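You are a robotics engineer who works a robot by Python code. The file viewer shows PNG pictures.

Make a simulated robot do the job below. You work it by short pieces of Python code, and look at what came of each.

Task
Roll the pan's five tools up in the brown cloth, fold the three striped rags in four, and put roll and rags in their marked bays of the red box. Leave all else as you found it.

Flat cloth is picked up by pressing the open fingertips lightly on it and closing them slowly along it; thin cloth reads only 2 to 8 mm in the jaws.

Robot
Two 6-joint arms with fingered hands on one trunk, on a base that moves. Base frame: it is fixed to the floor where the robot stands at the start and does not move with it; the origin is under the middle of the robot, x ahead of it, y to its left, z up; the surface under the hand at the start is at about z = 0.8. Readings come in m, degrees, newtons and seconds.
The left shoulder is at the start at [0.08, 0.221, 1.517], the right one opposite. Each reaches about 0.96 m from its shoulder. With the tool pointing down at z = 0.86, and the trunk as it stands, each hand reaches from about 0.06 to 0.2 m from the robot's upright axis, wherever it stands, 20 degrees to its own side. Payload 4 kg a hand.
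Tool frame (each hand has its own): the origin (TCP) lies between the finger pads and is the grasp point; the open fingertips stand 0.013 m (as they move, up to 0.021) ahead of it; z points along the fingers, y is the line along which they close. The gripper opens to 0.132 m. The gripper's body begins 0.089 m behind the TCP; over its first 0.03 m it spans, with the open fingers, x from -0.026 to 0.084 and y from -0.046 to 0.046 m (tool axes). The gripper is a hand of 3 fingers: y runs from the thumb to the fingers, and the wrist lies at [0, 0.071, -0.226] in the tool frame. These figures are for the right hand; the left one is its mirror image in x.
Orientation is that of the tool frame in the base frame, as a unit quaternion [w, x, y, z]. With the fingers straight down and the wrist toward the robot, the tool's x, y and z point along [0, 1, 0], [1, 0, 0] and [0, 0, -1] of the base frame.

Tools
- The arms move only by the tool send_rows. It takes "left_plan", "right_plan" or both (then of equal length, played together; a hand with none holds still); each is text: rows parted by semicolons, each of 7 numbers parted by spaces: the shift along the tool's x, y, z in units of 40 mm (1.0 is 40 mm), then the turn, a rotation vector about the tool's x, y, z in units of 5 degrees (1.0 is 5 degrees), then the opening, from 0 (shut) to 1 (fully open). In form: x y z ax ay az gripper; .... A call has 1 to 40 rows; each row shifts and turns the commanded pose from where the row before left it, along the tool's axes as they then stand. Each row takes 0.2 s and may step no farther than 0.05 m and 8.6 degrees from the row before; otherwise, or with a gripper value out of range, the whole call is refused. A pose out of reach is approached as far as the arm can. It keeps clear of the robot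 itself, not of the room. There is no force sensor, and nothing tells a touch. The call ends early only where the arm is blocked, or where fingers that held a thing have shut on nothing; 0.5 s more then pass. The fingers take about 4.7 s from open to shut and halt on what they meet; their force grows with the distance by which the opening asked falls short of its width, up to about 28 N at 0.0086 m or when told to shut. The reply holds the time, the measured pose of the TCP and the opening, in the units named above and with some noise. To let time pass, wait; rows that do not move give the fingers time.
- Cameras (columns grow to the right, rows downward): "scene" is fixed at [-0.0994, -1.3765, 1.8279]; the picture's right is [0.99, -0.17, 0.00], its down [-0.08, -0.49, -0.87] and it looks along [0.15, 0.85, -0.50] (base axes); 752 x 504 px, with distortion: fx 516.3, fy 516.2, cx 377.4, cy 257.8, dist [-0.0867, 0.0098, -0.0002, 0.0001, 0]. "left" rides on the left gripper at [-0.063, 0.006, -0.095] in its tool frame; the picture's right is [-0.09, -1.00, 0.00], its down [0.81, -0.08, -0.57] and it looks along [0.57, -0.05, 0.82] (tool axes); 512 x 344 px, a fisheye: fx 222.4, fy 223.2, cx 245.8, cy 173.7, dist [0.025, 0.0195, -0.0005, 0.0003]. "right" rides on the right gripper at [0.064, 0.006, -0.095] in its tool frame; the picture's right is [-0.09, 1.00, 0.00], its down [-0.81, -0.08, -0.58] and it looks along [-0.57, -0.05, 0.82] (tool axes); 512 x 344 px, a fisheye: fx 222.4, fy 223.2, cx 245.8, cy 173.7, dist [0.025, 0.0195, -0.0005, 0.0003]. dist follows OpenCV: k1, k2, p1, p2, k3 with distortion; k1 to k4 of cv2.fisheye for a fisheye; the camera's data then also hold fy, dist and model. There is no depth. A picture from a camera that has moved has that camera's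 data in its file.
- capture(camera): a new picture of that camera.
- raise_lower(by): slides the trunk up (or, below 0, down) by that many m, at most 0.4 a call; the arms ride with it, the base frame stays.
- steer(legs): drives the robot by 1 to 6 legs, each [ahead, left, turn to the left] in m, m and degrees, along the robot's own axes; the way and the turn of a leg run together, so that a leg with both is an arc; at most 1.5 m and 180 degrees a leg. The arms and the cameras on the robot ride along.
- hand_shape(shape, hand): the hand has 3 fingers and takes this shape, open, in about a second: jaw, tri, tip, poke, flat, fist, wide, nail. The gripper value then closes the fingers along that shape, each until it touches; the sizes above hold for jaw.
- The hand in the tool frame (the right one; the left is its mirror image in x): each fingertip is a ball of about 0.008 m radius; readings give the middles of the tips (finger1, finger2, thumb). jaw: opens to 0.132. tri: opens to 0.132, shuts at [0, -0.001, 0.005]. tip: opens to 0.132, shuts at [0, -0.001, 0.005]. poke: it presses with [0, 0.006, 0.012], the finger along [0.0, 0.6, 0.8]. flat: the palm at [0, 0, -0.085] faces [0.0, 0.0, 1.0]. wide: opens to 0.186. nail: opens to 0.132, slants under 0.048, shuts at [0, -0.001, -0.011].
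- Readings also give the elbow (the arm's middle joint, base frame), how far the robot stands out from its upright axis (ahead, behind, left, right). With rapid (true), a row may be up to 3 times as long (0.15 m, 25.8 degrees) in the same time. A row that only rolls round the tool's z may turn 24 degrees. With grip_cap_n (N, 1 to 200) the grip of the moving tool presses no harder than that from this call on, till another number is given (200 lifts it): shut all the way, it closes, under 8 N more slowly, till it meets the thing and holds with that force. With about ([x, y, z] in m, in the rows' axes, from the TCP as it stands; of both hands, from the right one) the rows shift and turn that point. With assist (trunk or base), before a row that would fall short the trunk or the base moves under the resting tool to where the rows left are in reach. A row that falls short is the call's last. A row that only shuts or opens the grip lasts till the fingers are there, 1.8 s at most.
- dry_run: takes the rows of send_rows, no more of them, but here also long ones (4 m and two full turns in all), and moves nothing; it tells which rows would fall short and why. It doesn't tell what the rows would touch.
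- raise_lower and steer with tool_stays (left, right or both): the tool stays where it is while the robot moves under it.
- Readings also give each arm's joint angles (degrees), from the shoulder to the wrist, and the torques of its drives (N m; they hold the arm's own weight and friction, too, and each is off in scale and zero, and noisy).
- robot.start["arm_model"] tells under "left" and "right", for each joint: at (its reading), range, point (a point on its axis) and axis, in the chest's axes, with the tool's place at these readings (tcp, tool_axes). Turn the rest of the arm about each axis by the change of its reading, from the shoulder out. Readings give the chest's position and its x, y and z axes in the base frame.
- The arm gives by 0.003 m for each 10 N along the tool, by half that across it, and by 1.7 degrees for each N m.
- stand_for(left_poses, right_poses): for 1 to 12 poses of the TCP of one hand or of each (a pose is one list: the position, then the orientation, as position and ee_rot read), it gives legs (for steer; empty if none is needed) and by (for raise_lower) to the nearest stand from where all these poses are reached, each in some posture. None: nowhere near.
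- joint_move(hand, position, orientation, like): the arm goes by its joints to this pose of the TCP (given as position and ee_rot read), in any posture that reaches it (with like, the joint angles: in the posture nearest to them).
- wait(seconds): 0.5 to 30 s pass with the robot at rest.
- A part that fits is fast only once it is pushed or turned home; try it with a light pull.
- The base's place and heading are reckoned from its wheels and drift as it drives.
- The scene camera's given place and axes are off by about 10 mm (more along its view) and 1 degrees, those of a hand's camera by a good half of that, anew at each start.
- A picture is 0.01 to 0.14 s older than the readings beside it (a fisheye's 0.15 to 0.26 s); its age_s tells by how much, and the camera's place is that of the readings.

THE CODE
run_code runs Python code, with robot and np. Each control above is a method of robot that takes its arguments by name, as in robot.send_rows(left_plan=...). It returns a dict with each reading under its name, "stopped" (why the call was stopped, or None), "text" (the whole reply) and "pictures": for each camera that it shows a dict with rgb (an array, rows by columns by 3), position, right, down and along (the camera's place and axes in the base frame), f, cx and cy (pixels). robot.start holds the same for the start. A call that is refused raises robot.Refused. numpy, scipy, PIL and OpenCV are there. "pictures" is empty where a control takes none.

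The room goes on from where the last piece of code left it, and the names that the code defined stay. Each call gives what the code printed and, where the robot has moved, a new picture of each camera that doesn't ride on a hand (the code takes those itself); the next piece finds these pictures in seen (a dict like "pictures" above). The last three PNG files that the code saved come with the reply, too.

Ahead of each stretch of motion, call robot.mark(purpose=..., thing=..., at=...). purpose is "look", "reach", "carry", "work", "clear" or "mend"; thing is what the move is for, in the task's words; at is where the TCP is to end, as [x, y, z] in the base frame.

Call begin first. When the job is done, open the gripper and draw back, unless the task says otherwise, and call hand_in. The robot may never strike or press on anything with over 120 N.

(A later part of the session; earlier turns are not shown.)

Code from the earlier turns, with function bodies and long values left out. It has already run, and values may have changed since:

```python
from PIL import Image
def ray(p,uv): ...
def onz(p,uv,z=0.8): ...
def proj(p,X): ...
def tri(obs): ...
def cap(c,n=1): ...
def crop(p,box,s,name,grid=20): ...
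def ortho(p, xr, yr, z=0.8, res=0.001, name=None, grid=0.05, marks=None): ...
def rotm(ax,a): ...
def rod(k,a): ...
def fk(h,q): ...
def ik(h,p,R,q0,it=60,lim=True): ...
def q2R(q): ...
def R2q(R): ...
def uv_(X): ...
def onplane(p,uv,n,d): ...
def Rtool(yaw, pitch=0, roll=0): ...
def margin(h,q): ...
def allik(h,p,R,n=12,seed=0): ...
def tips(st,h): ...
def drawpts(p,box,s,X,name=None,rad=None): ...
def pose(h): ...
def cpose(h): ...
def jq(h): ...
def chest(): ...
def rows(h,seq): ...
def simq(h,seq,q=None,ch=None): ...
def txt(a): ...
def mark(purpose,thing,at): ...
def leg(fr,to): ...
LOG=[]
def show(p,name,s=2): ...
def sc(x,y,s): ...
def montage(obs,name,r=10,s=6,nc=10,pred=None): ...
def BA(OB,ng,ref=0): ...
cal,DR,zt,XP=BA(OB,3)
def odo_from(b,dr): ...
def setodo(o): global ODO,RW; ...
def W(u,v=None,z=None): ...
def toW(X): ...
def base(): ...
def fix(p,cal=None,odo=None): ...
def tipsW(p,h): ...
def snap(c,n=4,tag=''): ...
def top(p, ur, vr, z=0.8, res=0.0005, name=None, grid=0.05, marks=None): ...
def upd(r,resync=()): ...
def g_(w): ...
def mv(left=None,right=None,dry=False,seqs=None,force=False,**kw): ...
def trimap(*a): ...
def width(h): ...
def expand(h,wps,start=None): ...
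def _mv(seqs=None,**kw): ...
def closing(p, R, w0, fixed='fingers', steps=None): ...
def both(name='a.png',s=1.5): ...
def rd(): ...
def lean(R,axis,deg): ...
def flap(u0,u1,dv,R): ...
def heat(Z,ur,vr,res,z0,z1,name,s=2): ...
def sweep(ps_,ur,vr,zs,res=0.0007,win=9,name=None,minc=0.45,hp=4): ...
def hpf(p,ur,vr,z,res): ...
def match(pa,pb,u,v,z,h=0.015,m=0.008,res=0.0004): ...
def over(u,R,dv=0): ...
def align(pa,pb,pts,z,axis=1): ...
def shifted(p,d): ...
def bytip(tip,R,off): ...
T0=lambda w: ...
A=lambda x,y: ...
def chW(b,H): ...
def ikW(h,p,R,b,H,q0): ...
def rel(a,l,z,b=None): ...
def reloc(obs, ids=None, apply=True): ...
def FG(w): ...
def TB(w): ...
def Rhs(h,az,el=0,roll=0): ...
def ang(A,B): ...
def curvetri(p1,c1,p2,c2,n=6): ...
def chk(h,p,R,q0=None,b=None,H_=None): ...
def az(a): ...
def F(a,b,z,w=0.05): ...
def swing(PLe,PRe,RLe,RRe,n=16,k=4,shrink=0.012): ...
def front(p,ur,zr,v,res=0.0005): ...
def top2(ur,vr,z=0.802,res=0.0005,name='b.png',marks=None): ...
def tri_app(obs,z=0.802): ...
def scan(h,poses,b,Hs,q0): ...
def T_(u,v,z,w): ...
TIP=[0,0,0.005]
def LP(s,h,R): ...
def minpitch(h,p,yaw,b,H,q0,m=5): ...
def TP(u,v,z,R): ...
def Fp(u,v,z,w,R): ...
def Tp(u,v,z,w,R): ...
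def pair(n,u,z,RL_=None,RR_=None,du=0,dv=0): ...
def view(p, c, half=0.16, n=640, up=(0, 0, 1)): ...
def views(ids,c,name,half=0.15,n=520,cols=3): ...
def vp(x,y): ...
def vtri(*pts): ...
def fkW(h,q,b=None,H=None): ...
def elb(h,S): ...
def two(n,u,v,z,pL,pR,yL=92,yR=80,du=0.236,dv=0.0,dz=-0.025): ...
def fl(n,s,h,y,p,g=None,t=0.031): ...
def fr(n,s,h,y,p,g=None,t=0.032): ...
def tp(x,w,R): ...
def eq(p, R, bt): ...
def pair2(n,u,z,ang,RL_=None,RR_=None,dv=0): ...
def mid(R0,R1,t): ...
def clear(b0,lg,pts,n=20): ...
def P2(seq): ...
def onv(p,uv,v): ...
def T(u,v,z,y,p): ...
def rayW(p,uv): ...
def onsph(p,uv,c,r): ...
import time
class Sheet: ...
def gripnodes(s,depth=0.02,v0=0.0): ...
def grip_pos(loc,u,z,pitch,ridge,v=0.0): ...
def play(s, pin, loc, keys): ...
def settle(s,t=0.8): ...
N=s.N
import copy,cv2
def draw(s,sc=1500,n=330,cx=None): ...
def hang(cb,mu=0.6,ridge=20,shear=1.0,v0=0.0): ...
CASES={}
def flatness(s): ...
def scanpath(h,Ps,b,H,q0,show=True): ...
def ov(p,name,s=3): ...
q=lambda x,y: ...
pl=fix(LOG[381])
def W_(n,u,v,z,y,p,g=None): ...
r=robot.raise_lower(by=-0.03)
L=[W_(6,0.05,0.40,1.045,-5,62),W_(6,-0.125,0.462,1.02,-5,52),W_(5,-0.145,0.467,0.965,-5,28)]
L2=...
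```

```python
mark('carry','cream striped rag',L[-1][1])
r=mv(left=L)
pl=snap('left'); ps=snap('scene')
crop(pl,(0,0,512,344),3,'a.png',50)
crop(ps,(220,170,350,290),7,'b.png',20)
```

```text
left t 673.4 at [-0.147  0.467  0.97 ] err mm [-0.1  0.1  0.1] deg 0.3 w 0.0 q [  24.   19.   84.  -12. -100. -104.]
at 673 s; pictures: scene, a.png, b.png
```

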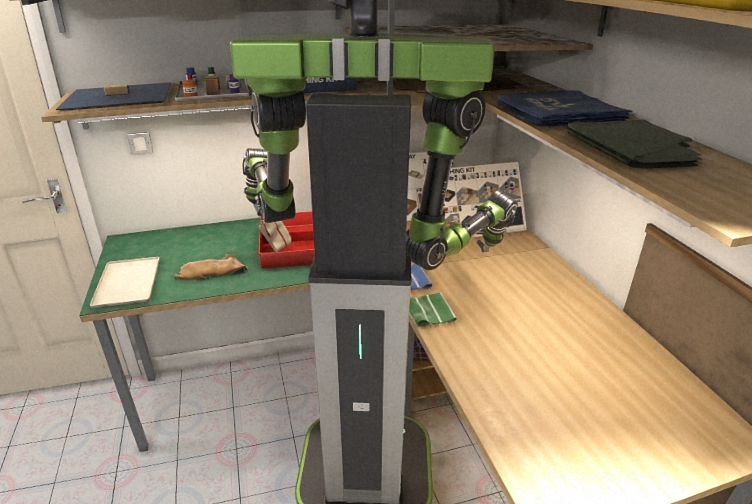

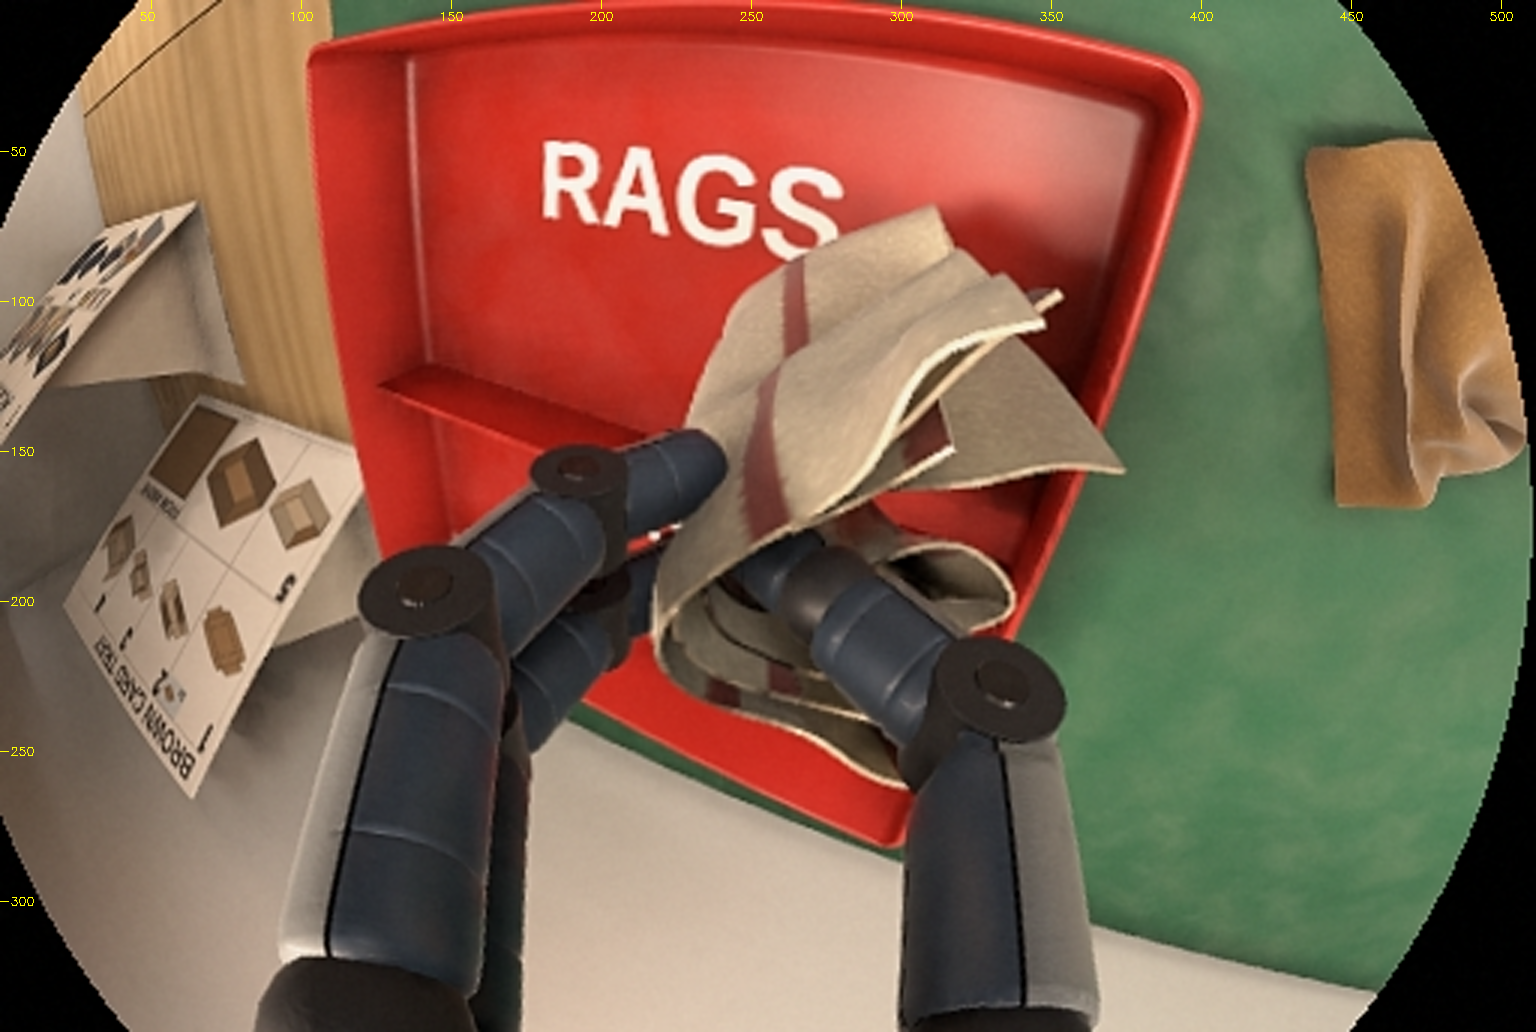

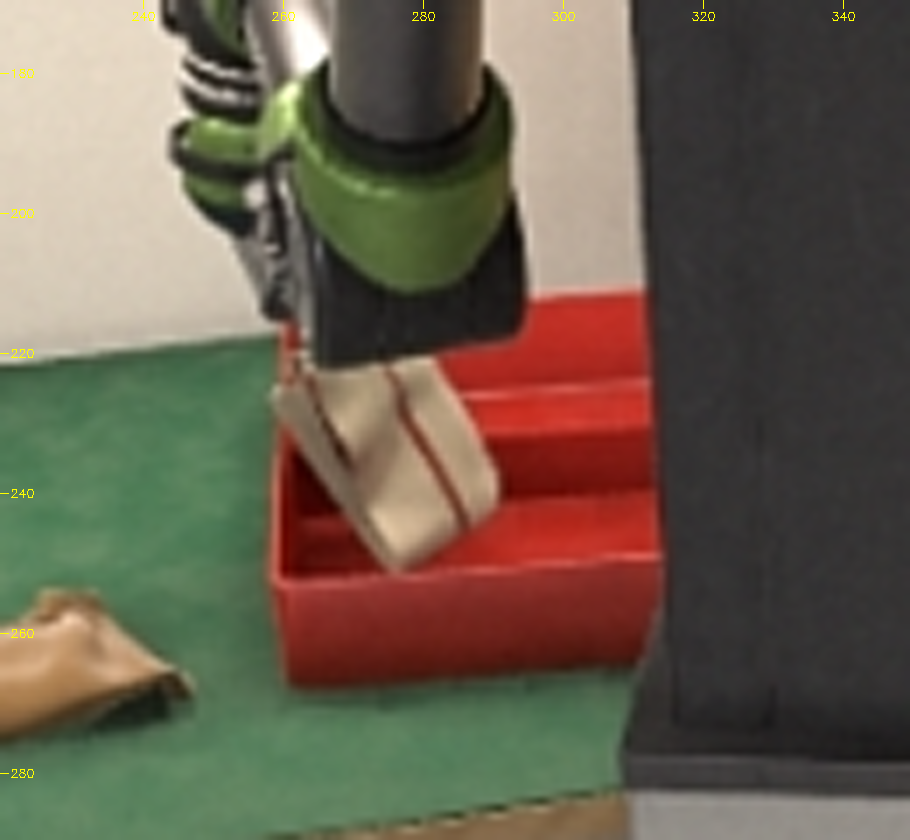

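```python
p,R=pose('left'); c=p+R@TIP
print(tri([(pl,(311,69)),(ps,(276.3,251))]))
print(tri([(pl,(264,86)),(ps,(286,245))]))
print(onsph(pl,(311,69),c,0.148),onsph(pl,(264,86),c,0.135))
for uv in [(138,19),(380,40),(143,122),(343,192)]: print(onz(pl,uv,0.803))
for uv in [(103,19),(397,27),(127,128),(297,282)]: print(onz(pl,uv,0.874))
```

```text
(array([-0.156,  0.417,  0.846]), [array([1.7, 0.1]), array([ 0.4, -0.1])])
(array([-0.115,  0.437,  0.857]), [array([ 2.1, -0.3]), array([ 0.4, -0.3])])
(array([-0.057, -0.072,  0.116]), array([-0.005, -0.048, -0.14 ])) (array([-0.056, -0.071,  0.1  ]), array([ 0.04 , -0.026, -0.126]))
[[0.138 0.342 0.803]]
[[-0.214  0.378  0.803]]
[[0.162 0.533 0.803]]
[[-0.211  0.566  0.803]]
[[0.13  0.342 0.874]]
[[-0.22   0.372  0.874]]
[[0.108 0.511 0.874]]
[[-0.191  0.692  0.874]]
at 673 s; pictures: none, as the robot has not moved
```

```python
L=[W_(2,-0.138,0.467,0.942,-5,23),W_(4,-0.08,0.462,0.908,-5,13),W_(3,-0.04,0.458,0.876,-5,6)]
mark('carry','cream striped rag',(0.025,0.453,0.828))
r=mv(left=L)
pl=snap('left'); ps=snap('scene')
crop(pl,(0,0,512,344),3,'a.png',50)
crop(ps,(220,170,350,290),5,'b.png',20)
```

```text
left t 675.9 at [-0.04   0.458  0.882] err mm [ 0.7 -0.1  0.7] deg 0.2 w 0.0 q [  1.  19.  68. -33. -94. -79.]
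at 676 s; pictures: scene, a.png, b.png
```

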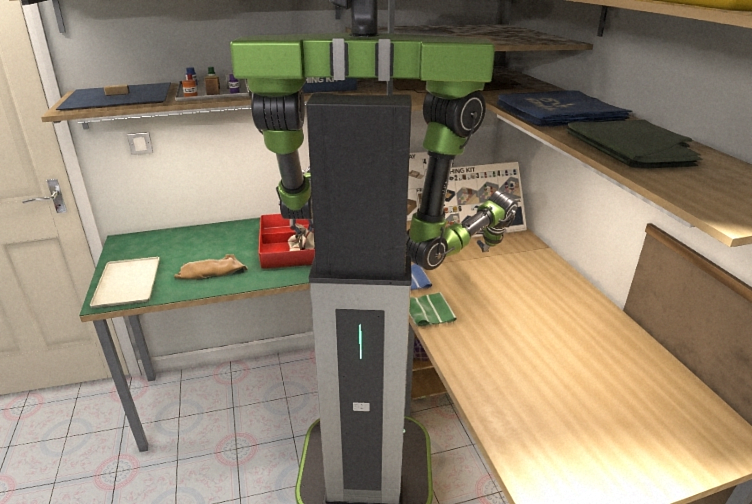

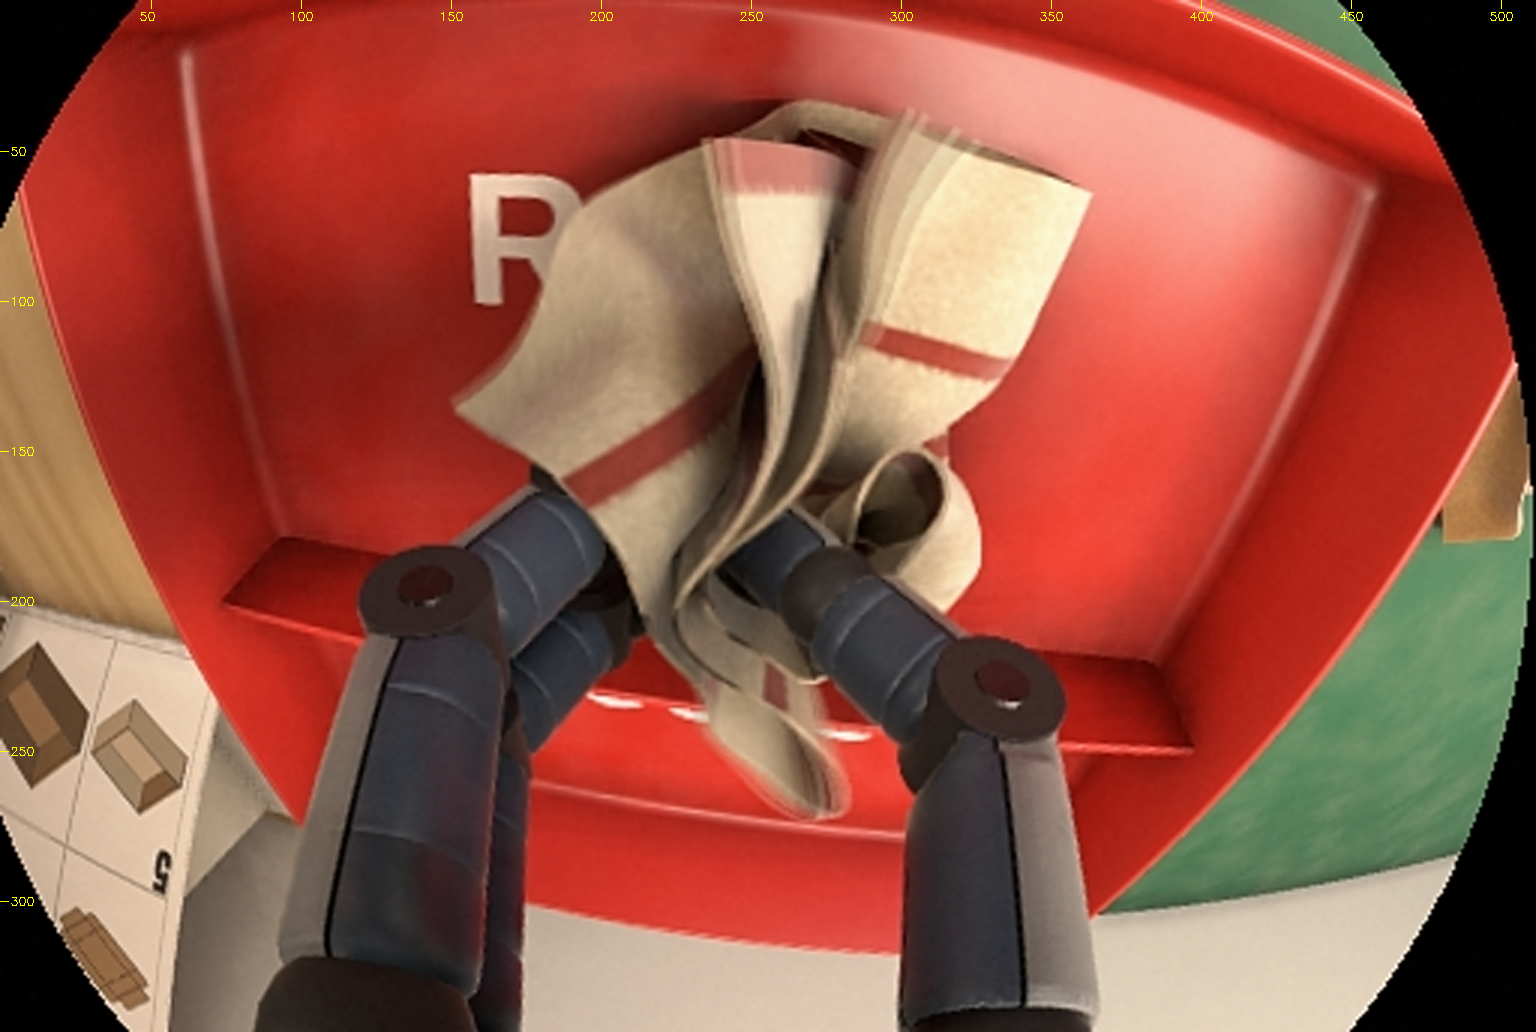

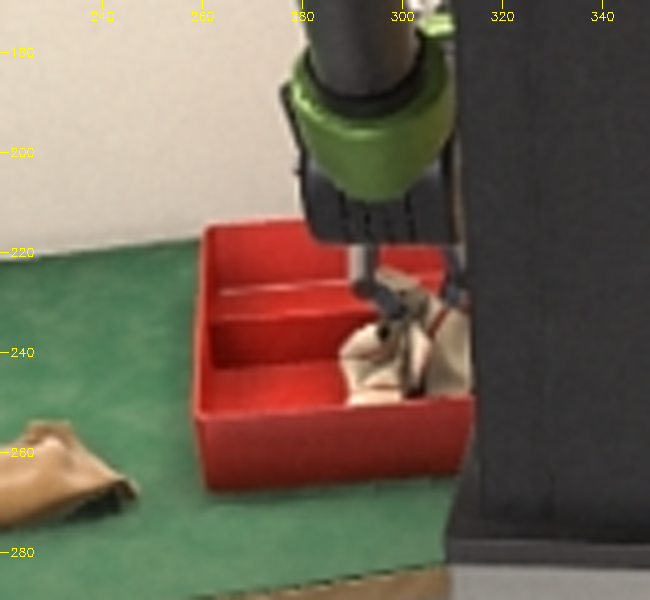

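```python
pl=snap('left'); ps=snap('scene')
crop(pl,(120,10,400,290),4,'a.png',20)
crop(ps,(270,205,330,265),12,'b.png',10)
p,R=pose('left'); c=p+R@TIP
print(onsph(pl,(151,135),c,0.078),onsph(pl,(235,46),c,0.072),onsph(pl,(303,37),c,0.085),onz(pl,(363,64),0.806),onz(pl,(333,125),0.806))
```

```text
(array([ 0.014, -0.052,  0.057]), array([ 0.07 , -0.008, -0.033])) (array([-0.001, -0.07 ,  0.018]), array([ 0.005, -0.068, -0.023])) (array([-0.023, -0.074,  0.035]), array([-0.031, -0.074, -0.027])) [[-0.125  0.397  0.806]] [[-0.109  0.45   0.806]]
at 677 s; pictures: a.png, b.png
```

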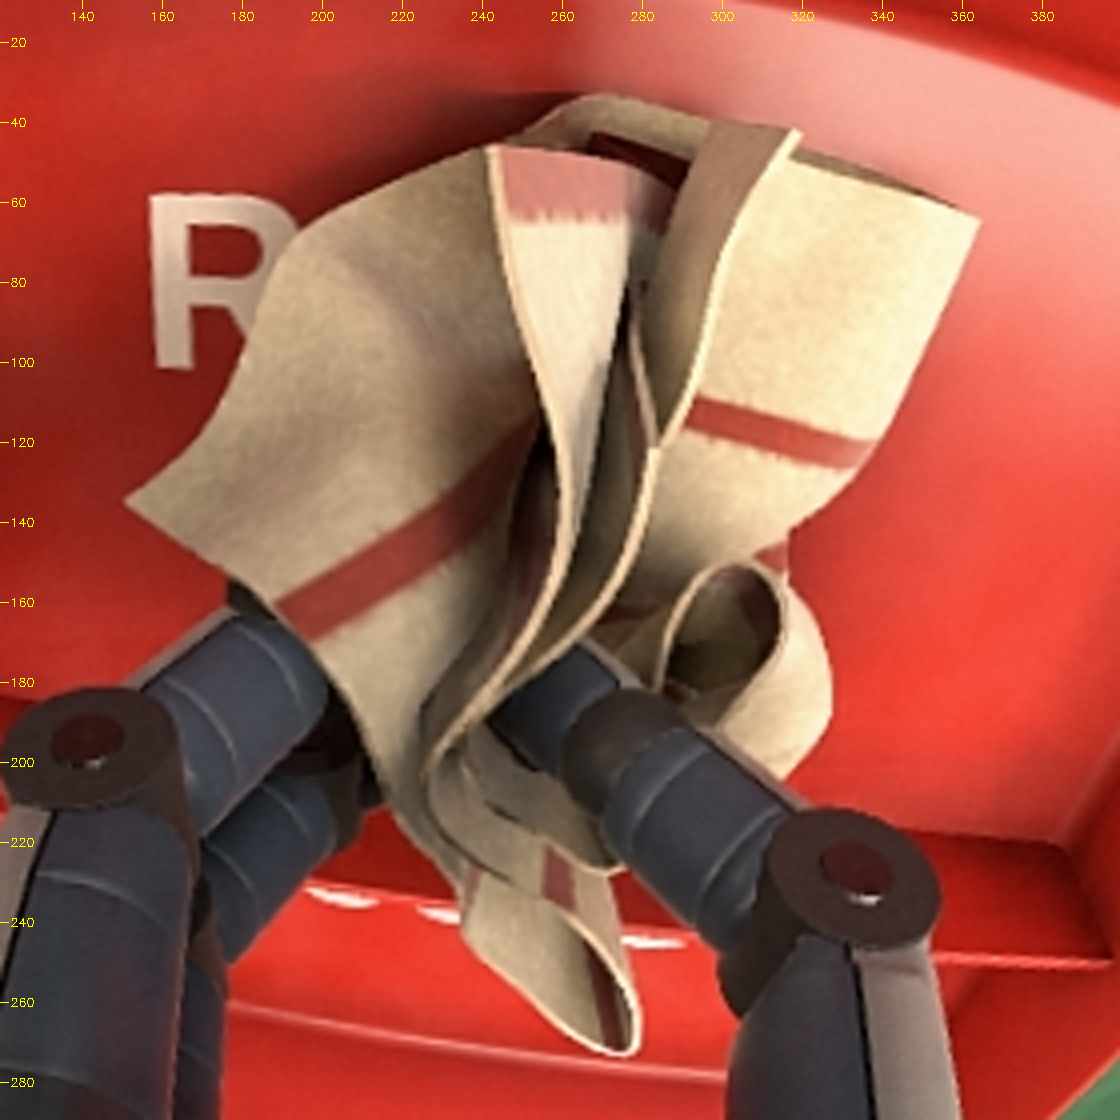

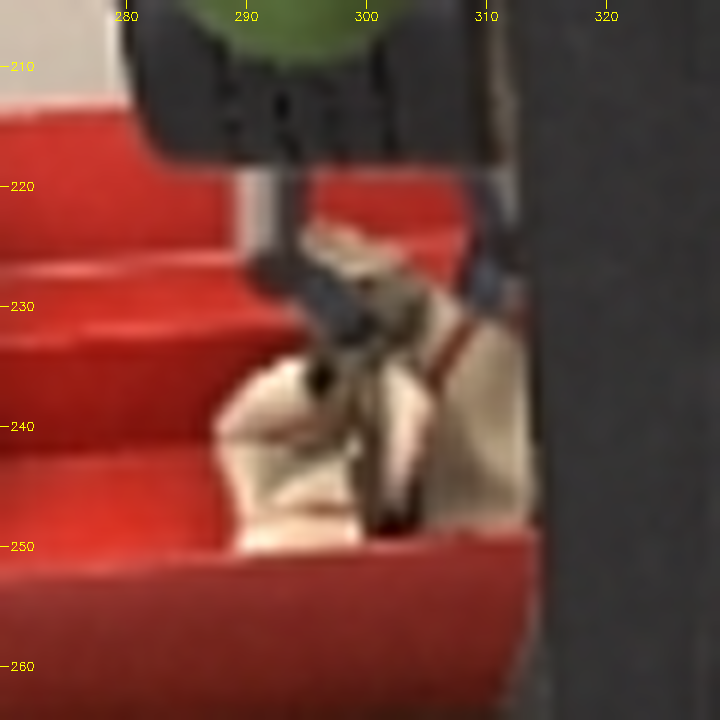

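```python
def grip_pos2(loc,u,z,pitch,ridge,v=0.0,yaw=0.0):
    P=grip_pos(loc,0,0,pitch,ridge); a=np.radians(yaw); Rz=np.array([[np.cos(a),-np.sin(a),0],[np.sin(a),np.cos(a),0],[0,0,1]])
    return P@Rz.T+[u,v,z]
def play2(s,pin,loc,keys,push=None):
    K=np.array([list(k)+[0]*(7-len(k)) for k in keys],float); n=int((K[-1,0]-K[0,0])/s.dt)
    ts=K[0,0]+np.arange(1,n+1)*s.dt; V=np.array([np.interp(ts,K[:,0],K[:,j]) for j in range(1,7)]).T
    for i in range(n):
        if i%8==0:
            p0=s.x[pin].copy(); p1=grip_pos2(loc,*V[min(i+7,n-1)])
        if push is not None: s.v[push[0]]+=s.dt*np.array(push[1])
        s.step(pin,p0+(p1-p0)*((i%8)+1)/8)
MID={}; ims=[]
for key in [(0.017,0.05,10),(0.017,0.2,10),(0.02,0.05,10),(0.015,0.2,10),(0.015,1.0,10),(0.013,1.0,10)]:
    s0,pin,loc=CASES[key] if key in CASES else hang(key[0],0.7,key[2],key[1])
    s=copy.deepcopy(s0); rg=key[2]
    play2(s,pin,loc,[(0,0.07,0.2,62,rg),(1.0,0.07,0.16,28,rg),(1.4,0.077,0.139,23,rg),(2.2,0.135,0.105,13,rg),(2.8,0.175,0.073,6,rg),(3.3,0.175,0.073,6,rg)])
    c=np.array([0.175,0,0.073]); a=(s.x[[0,N-1]]-c).round(3).tolist()
    play2(s,pin,loc,[(0,0.175,0.073,6,rg),(0.4,0.175,0.073,6,rg)],push=([0,1,N,N+1],[25,5,0]))
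    play2(s,pin,loc,[(0,0.175,0.073,6,rg),(0.8,0.175,0.073,6,rg)])
    print(key,a,(s.x[[0,N-1]]-c).round(3).tolist()); MID[key]=(s,pin,loc); ims.append(draw(s,1100,260))
Image.fromarray(np.hstack(ims)).save('a.png')
```

```text
(0.017, 0.05, 10) [[-0.048, -0.05, -0.023], [-0.048, 0.05, -0.023]] [[-0.037, -0.066, -0.011], [-0.046, 0.055, -0.019]]
(0.017, 0.2, 10) [[-0.052, -0.053, -0.012], [-0.052, 0.053, -0.012]] [[-0.041, -0.065, -0.003], [-0.049, 0.056, -0.009]]
(0.02, 0.05, 10) [[-0.033, -0.07, -0.001], [-0.033, 0.07, -0.001]] [[-0.019, -0.075, 0.005], [-0.025, 0.074, 0.004]]
(0.015, 0.2, 10) [[-0.045, 0.012, -0.034], [-0.045, -0.012, -0.034]] [[-0.052, -0.031, -0.032], [-0.046, -0.01, -0.034]]
(0.015, 1.0, 10) [[-0.047, -0.023, -0.04], [-0.047, 0.023, -0.04]] [[0.051, -0.027, -0.025], [-0.051, 0.021, -0.035]]
(0.013, 1.0, 10) [[0.021, -0.007, -0.054], [0.021, 0.007, -0.054]] [[0.024, 0.001, -0.051], [0.023, -0.001, -0.051]]
at 677 s; pictures: a.png
```

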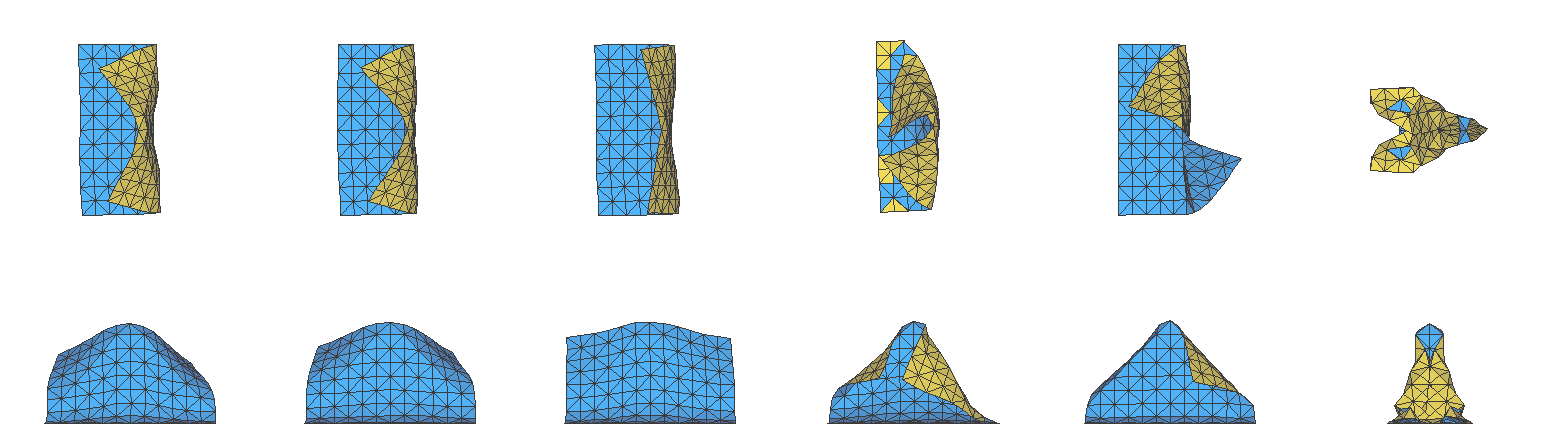

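```python
st=(0,0.175,0.073,6,10,0,0)
CONT={'straight':[st,(0.5,0.2,0.053,2,10),(1.3,0.24,0.02,-8,10)],
 'down1st':[st,(0.8,0.19,0.035,2,10),(1.6,0.24,0.02,-8,10)],
 'short':[st,(1.3,0.215,0.02,-8,10)],
 'pitchup':[st,(0.6,0.195,0.055,25,10),(1.2,0.215,0.03,15,10),(2.0,0.24,0.02,-8,10)],
 'yaw':[st,(0.7,0.2,0.052,2,10,0,-30),(1.3,0.22,0.03,0,10,0,-25),(2.0,0.24,0.02,-8,10,0,0)],
 'plusv':[st,(0.6,0.195,0.04,2,10,0,0),(1.4,0.23,0.022,-4,10,0.02,0),(1.8,0.24,0.02,-8,10,0.01,0)]}
t0=time.time(); rowsI=[]
base_s,pin,loc=MID[(0.015,1.0,10)]
for cb,mu in ((0.015,0.7),(0.015,0.35),(0.014,1.0),(0.016,1.0)):
    s0=copy.deepcopy(base_s); s0.Q=s0.Q*(cb/0.015)**3; s0.mu=mu
    play2(s0,pin,loc,[st,(0.6,)+st[1:]]); out=[(s0.x[[0,N-1]]-c).round(3).tolist()]; ims=[]
    for nm,K in CONT.items():
        s=copy.deepcopy(s0); play2(s,pin,loc,K); a=draw(s,700,140)[:140]; settle(s,0.6); out.append((nm,float(round(flatness(s),2)))); ims+= [a,draw(s,700,140)[:140]]
    print(cb,mu,out); rowsI.append(np.hstack(ims))
Image.fromarray(np.vstack(rowsI)).save('a.png'); print(time.time()-t0)
```

```text
0.015 0.7 [[[0.051, -0.026, -0.026], [-0.052, 0.021, -0.035]], ('straight', 1.0), ('down1st', 1.0), ('short', 0.83), ('pitchup', 1.0), ('yaw', 1.0), ('plusv', 1.0)]
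0.015 0.35 [[[0.051, -0.026, -0.026], [-0.052, 0.021, -0.035]], ('straight', 1.0), ('down1st', 1.0), ('short', 0.83), ('pitchup', 1.0), ('yaw', 1.0), ('plusv', 1.0)]
0.014 1.0 [[[0.033, -0.008, -0.048], [-0.046, 0.014, -0.042]], ('straight', 1.0), ('down1st', 0.79), ('short', 0.51), ('pitchup', 0.75), ('yaw', 0.8), ('plusv', 1.0)]
0.016 1.0 [[[-0.002, -0.078, 0.019], [-0.054, 0.034, -0.027]], ('straight', 1.0), ('down1st', 1.0), ('short', 0.33), ('pitchup', 1.0), ('yaw', 1.0), ('plusv', 1.0)]
33.20702910423279
at 677 s; pictures: a.png
```

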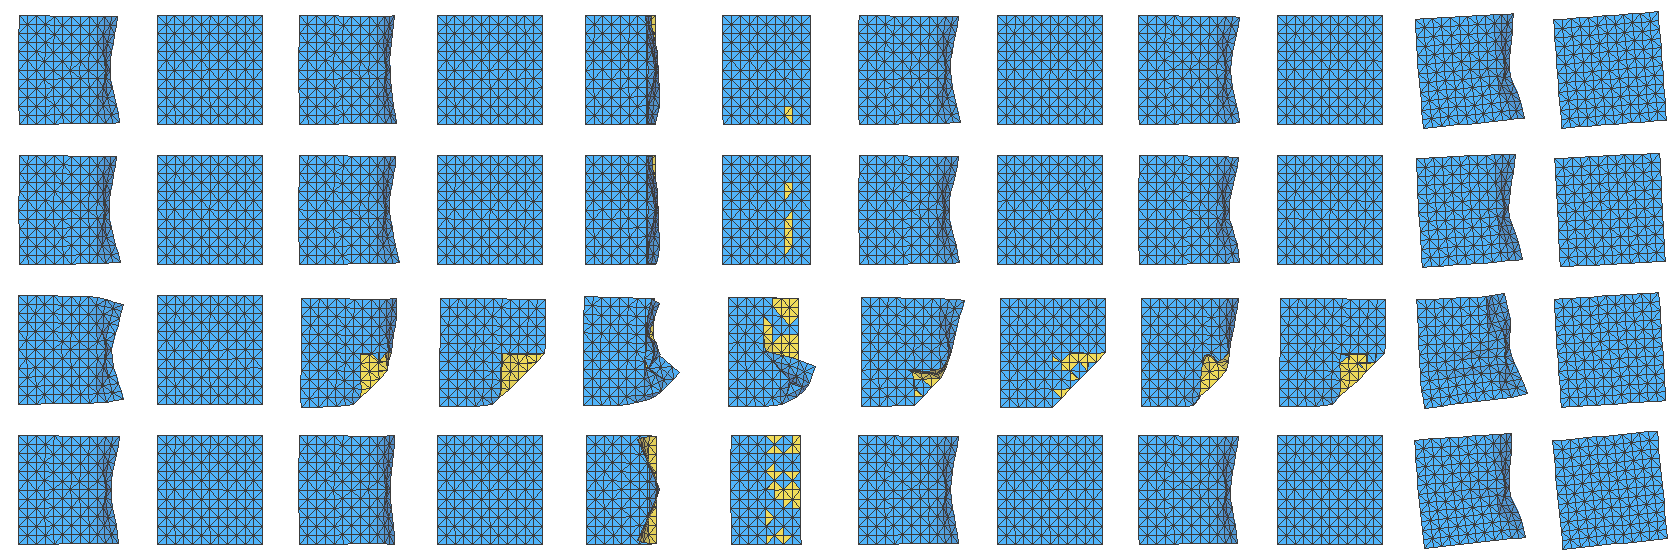

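```python
L=[W_(3,-0.015,0.456,0.856,-5,2),W_(5,0.025,0.453,0.823,-5,-8)]
mark('carry','cream striped rag',L[-1][1])
r=mv(left=L)
pl=snap('left'); ps=snap('scene')
crop(pl,(0,0,512,344),3,'a.png',50)
crop(ps,(270,205,330,265),10,'b.png',10)
```

```text
left t 678.9 at [0.027 0.453 0.829] err mm [ 1.2 -0.1  0.8] deg 0.2 w 0.0 q [-12.  34.  31. -43. -90. -56.]
at 679 s; pictures: scene, a.png, b.png
```

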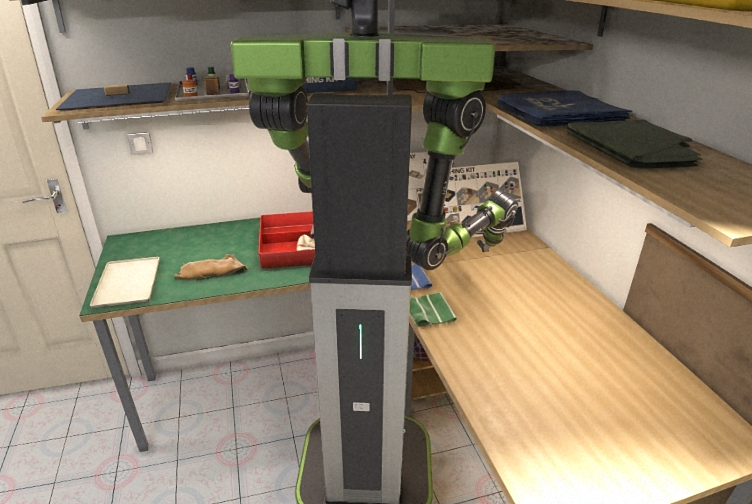

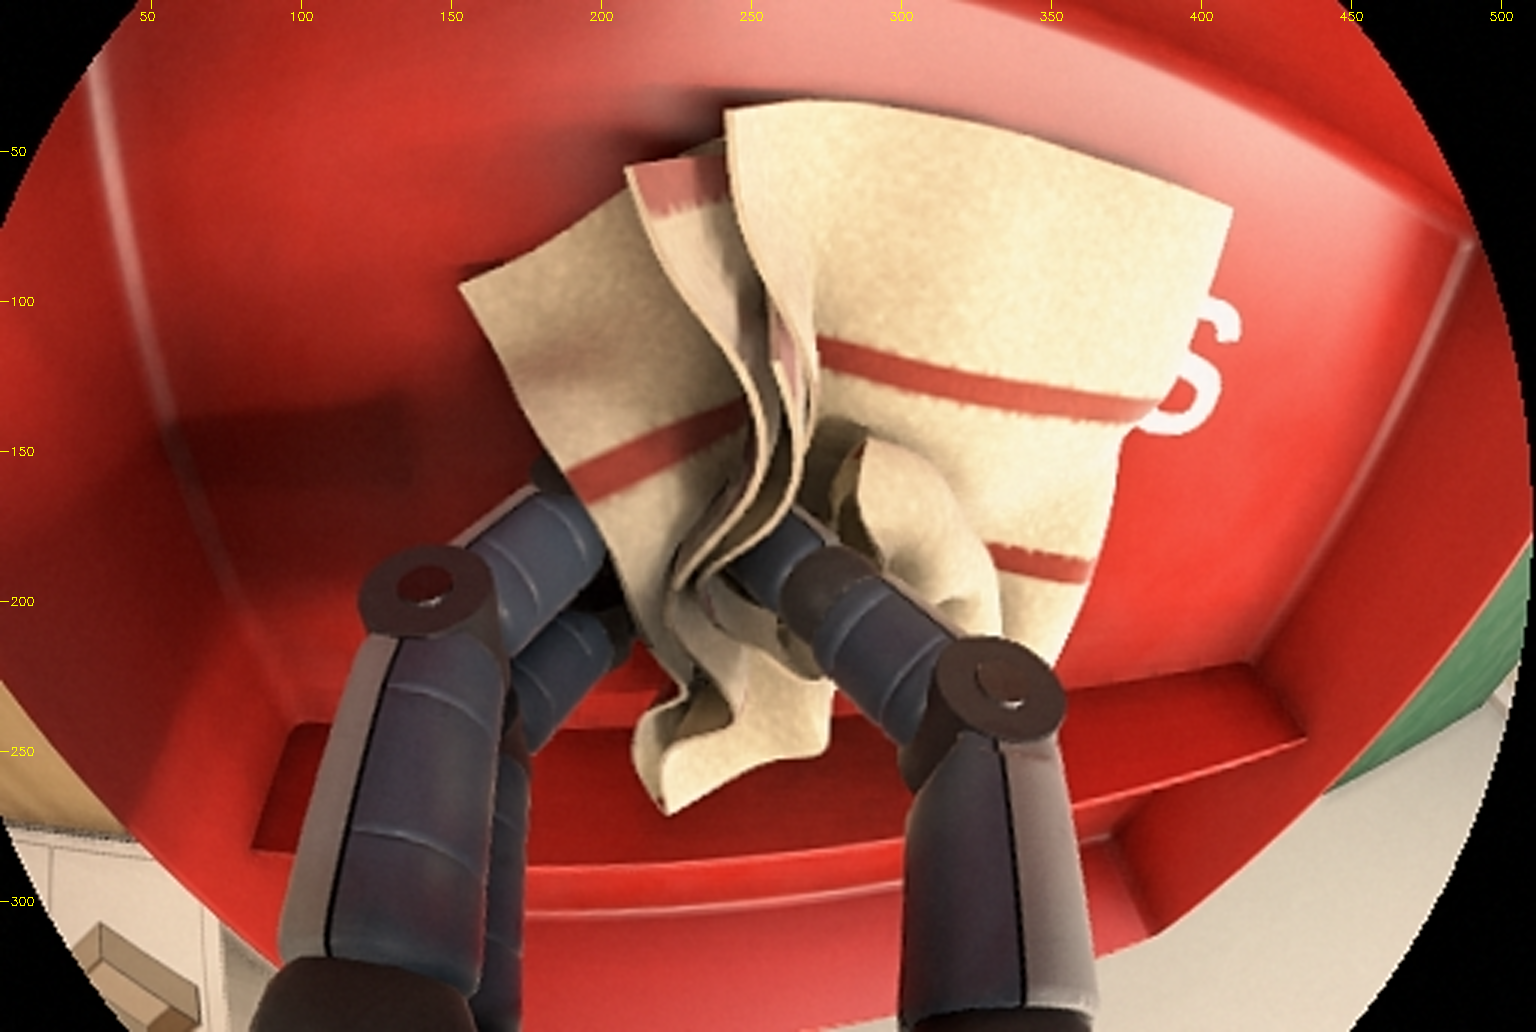

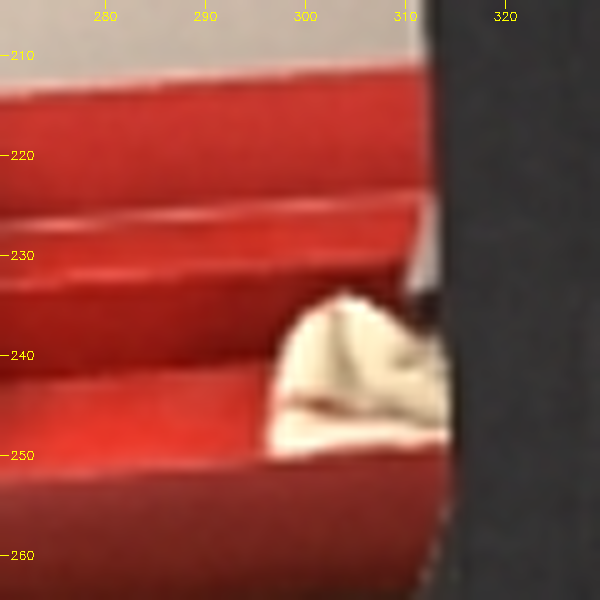

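```python
pl=snap('left')
crop(pl,(190,110,400,290),6,'a.png',20)
top(pl,(-0.2,0.16),(0.33,0.57),0.807,0.0004,'b.png')
```

```text
at 679 s; pictures: a.png, b.png
```

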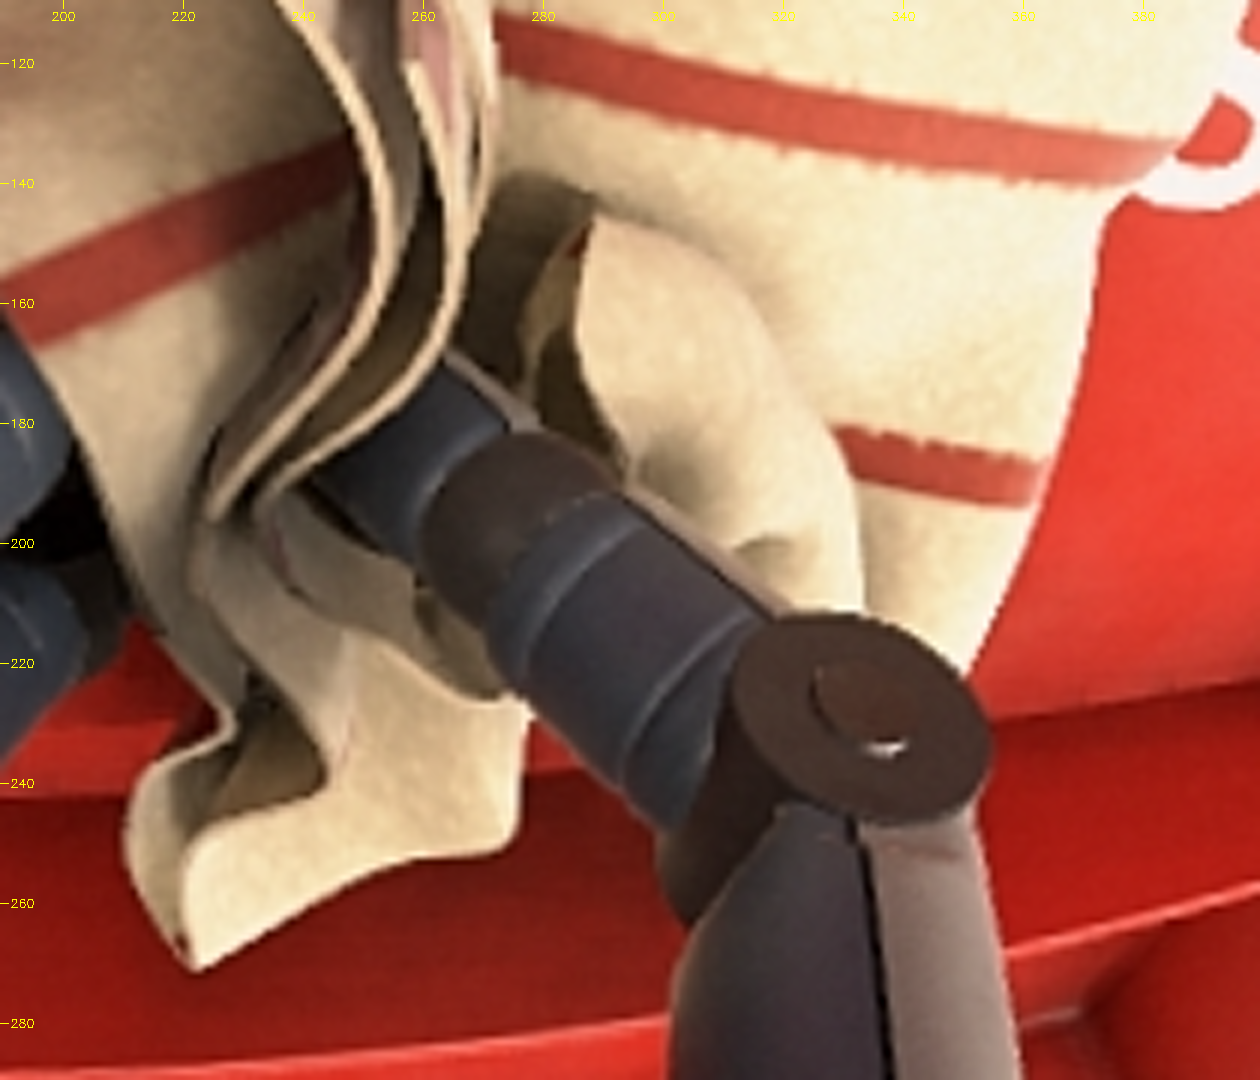

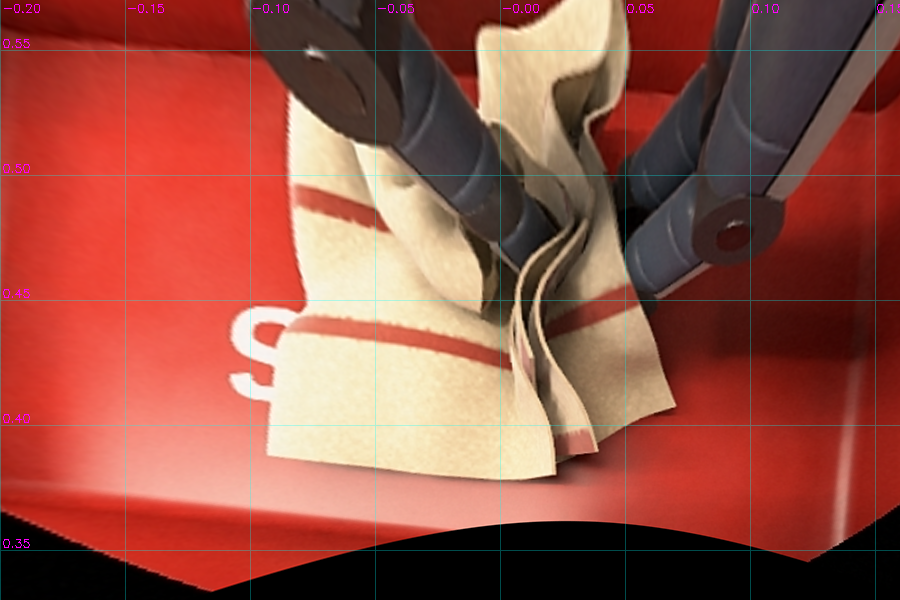

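```python
p,R=cpose('left'); th=p+R@np.array(TB(0)); print(th)
R0=Rtool(-5,2);R1=Rtool(-5,12)
L=[(4,Tp(th[0],th[1],th[2],0.024,R),R,g_(0.024)),
   (4,Tp(0.048,0.453,0.826,0.024,R0),R0,None),
   (4,Tp(0.03,0.45,0.89,0.024,R1),R1,None)]
mv(left=L,dry=True)
mark('clear','cream striped rag',L[-1][1])
try: r=mv(left=L)
except RuntimeError as e: print(e)
pl=snap('left'); ps=snap('scene')
crop(pl,(0,0,512,344),3,'a.png',50)
top(pl,(-0.2,0.16),(0.33,0.57),0.807,0.0004,'b.png')
```

```text
[0.016 0.454 0.825]
left n 12 step 0.023 rot 2.5 ikerr 0.0001@9 margin [ 94.  85.  20. 121.  17.  99.] dq 10 qend [ -6.  22.  67. -27. -98. -73.]
left t 682.0 at [0.051 0.448 0.899] err mm [1.6 0.1 0.7] deg 0.3 w 0.023 q [ -6.  22.  68. -27. -99. -73.]
at 682 s; pictures: scene, a.png, b.png
```

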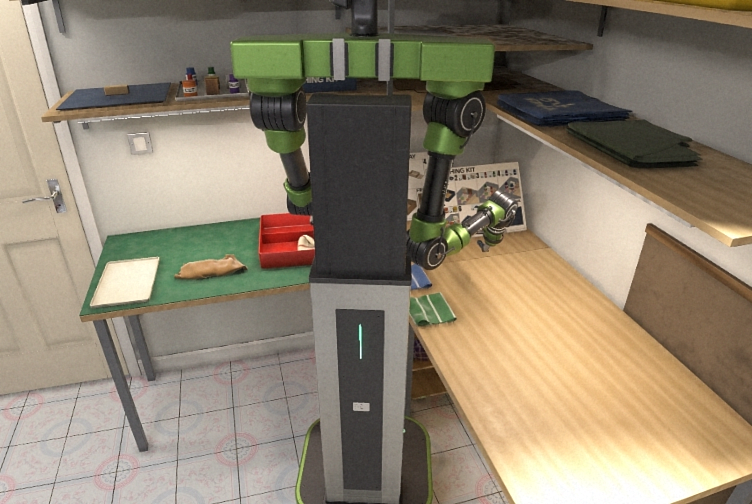

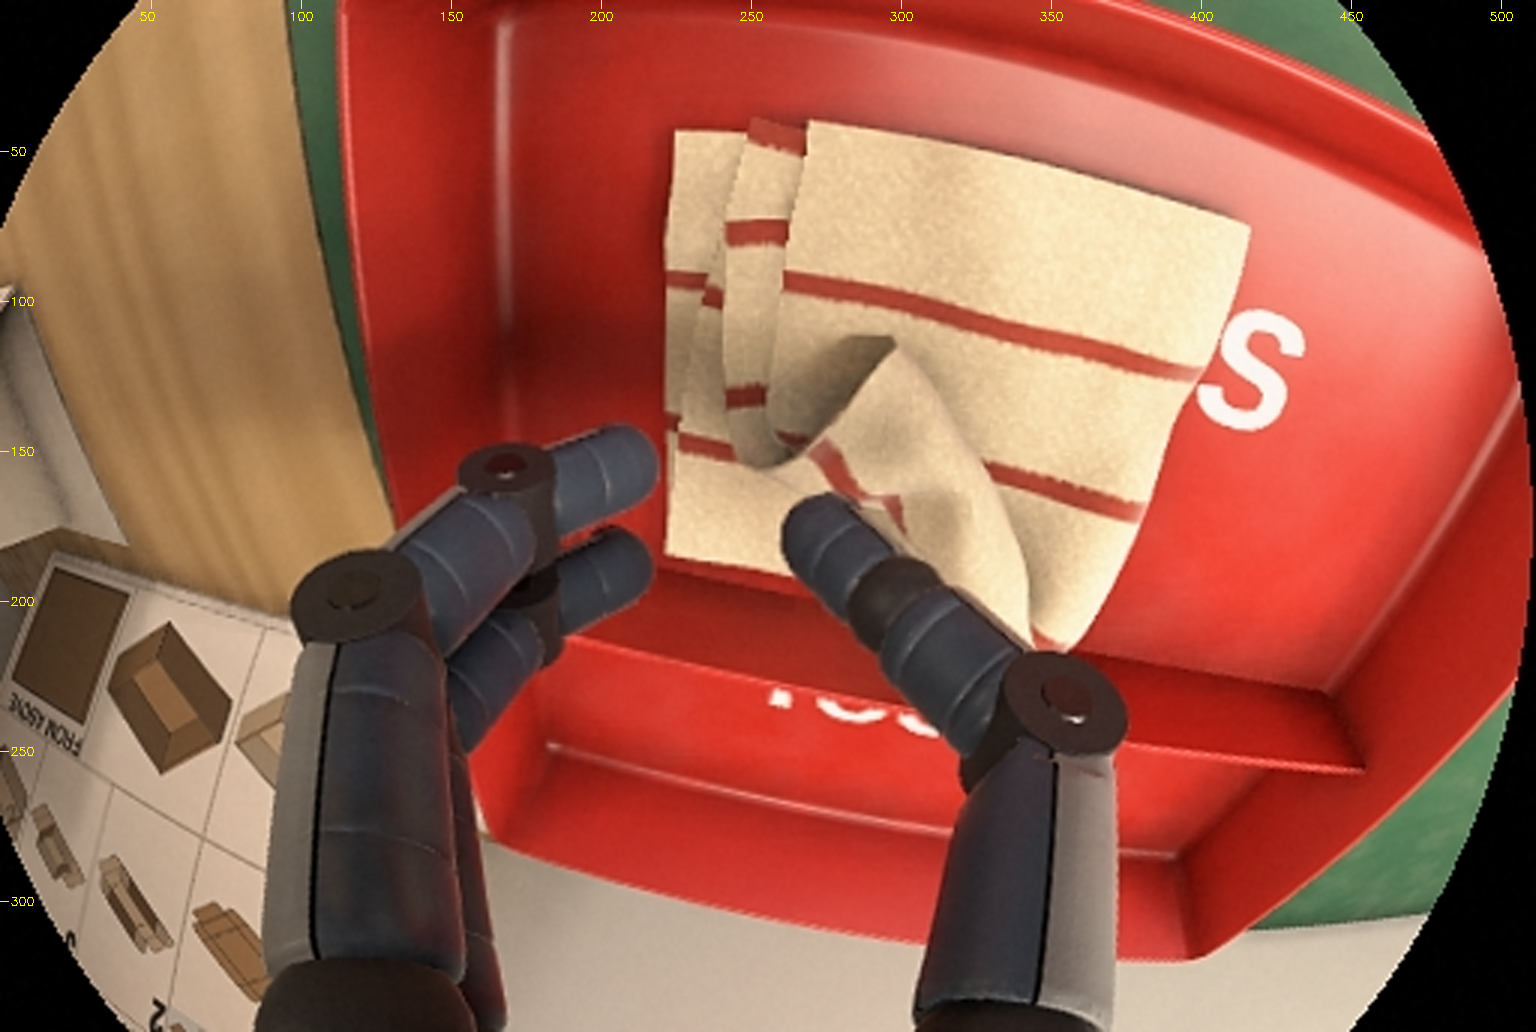

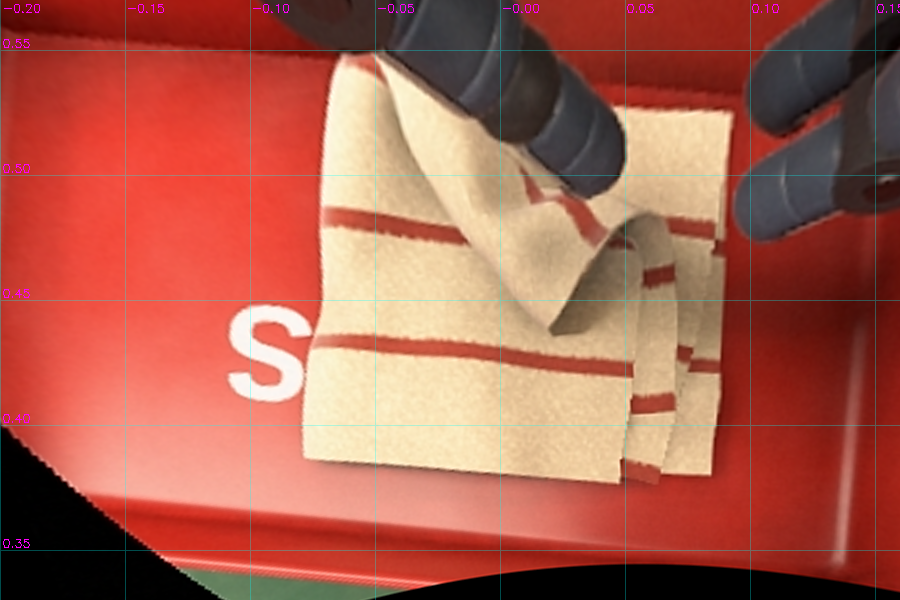

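```python
L=[W_(5,0.000,0.414,0.845,-5,6,0.0),W_(2,0.000,0.414,0.8185,-5,5),W_(4,0.030,0.462,0.8195,-5,5),W_(4,0.058,0.503,0.821,-5,5),W_(4,0.055,0.47,0.90,-5,14)]
mv(left=L,dry=True)
mark('mend','cream striped rag',L[3][1])
r=mv(left=L)
pl=snap('left'); ps=snap('scene')
crop(pl,(0,0,512,344),3,'a.png',50)
top(pl,(-0.2,0.16),(0.33,0.57),0.807,0.0004,'b.png')
```

```text
DRY: ['left hand would fall short: row 14, 15 (row 14: the arm is stretched; short by 0.011 m and 0.0 degrees; another posture of the arm reaches the last pose; with assist the robot looks for a place from which the rows are in reach)']
left n 19 step 0.029 rot 2.3 ikerr 0.6128@16 margin [100.  56.   0. 123.   8.   0.] dq 230 qend [  1.  51.  25. -27. -80. 172.]
DRY: ['left hand would fall short: row 14, 15 (row 14: the arm is stretched; short by 0.011 m and 0.0 degrees; another posture of the arm reaches the last pose; with assist the robot looks for a place from which the rows are in reach)']
Traceback (most recent call last):
  File "code352", line 4, in <module>
    r=mv(left=L)
  File "code17", line 11, in mv
    if not dry and not force: raise RuntimeError('dry run')
                              ^^^^^^^^^^^^^^^^^^^^^^^^^^^^^
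RuntimeError: dry run
at 682 s; pictures: scene
```

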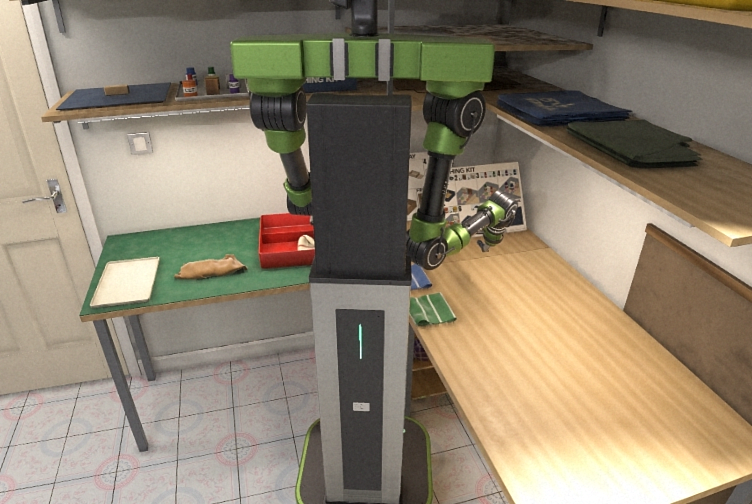

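```python
L=[W_(5,0.000,0.414,0.845,-5,8,0.0),W_(2,0.000,0.414,0.8185,-5,8),W_(4,0.030,0.462,0.8205,10,20),W_(4,0.058,0.503,0.824,25,32),W_(4,0.055,0.47,0.90,5,20)]
mv(left=L,dry=True)
```

```text
left n 19 step 0.028 rot 5.8 ikerr 0.0000@16 margin [101.  81.  42. 133.  17.  98.] dq 8 qend [ -2.  24.  66. -18. -98. -67.]
at 682 s; pictures: scene
```

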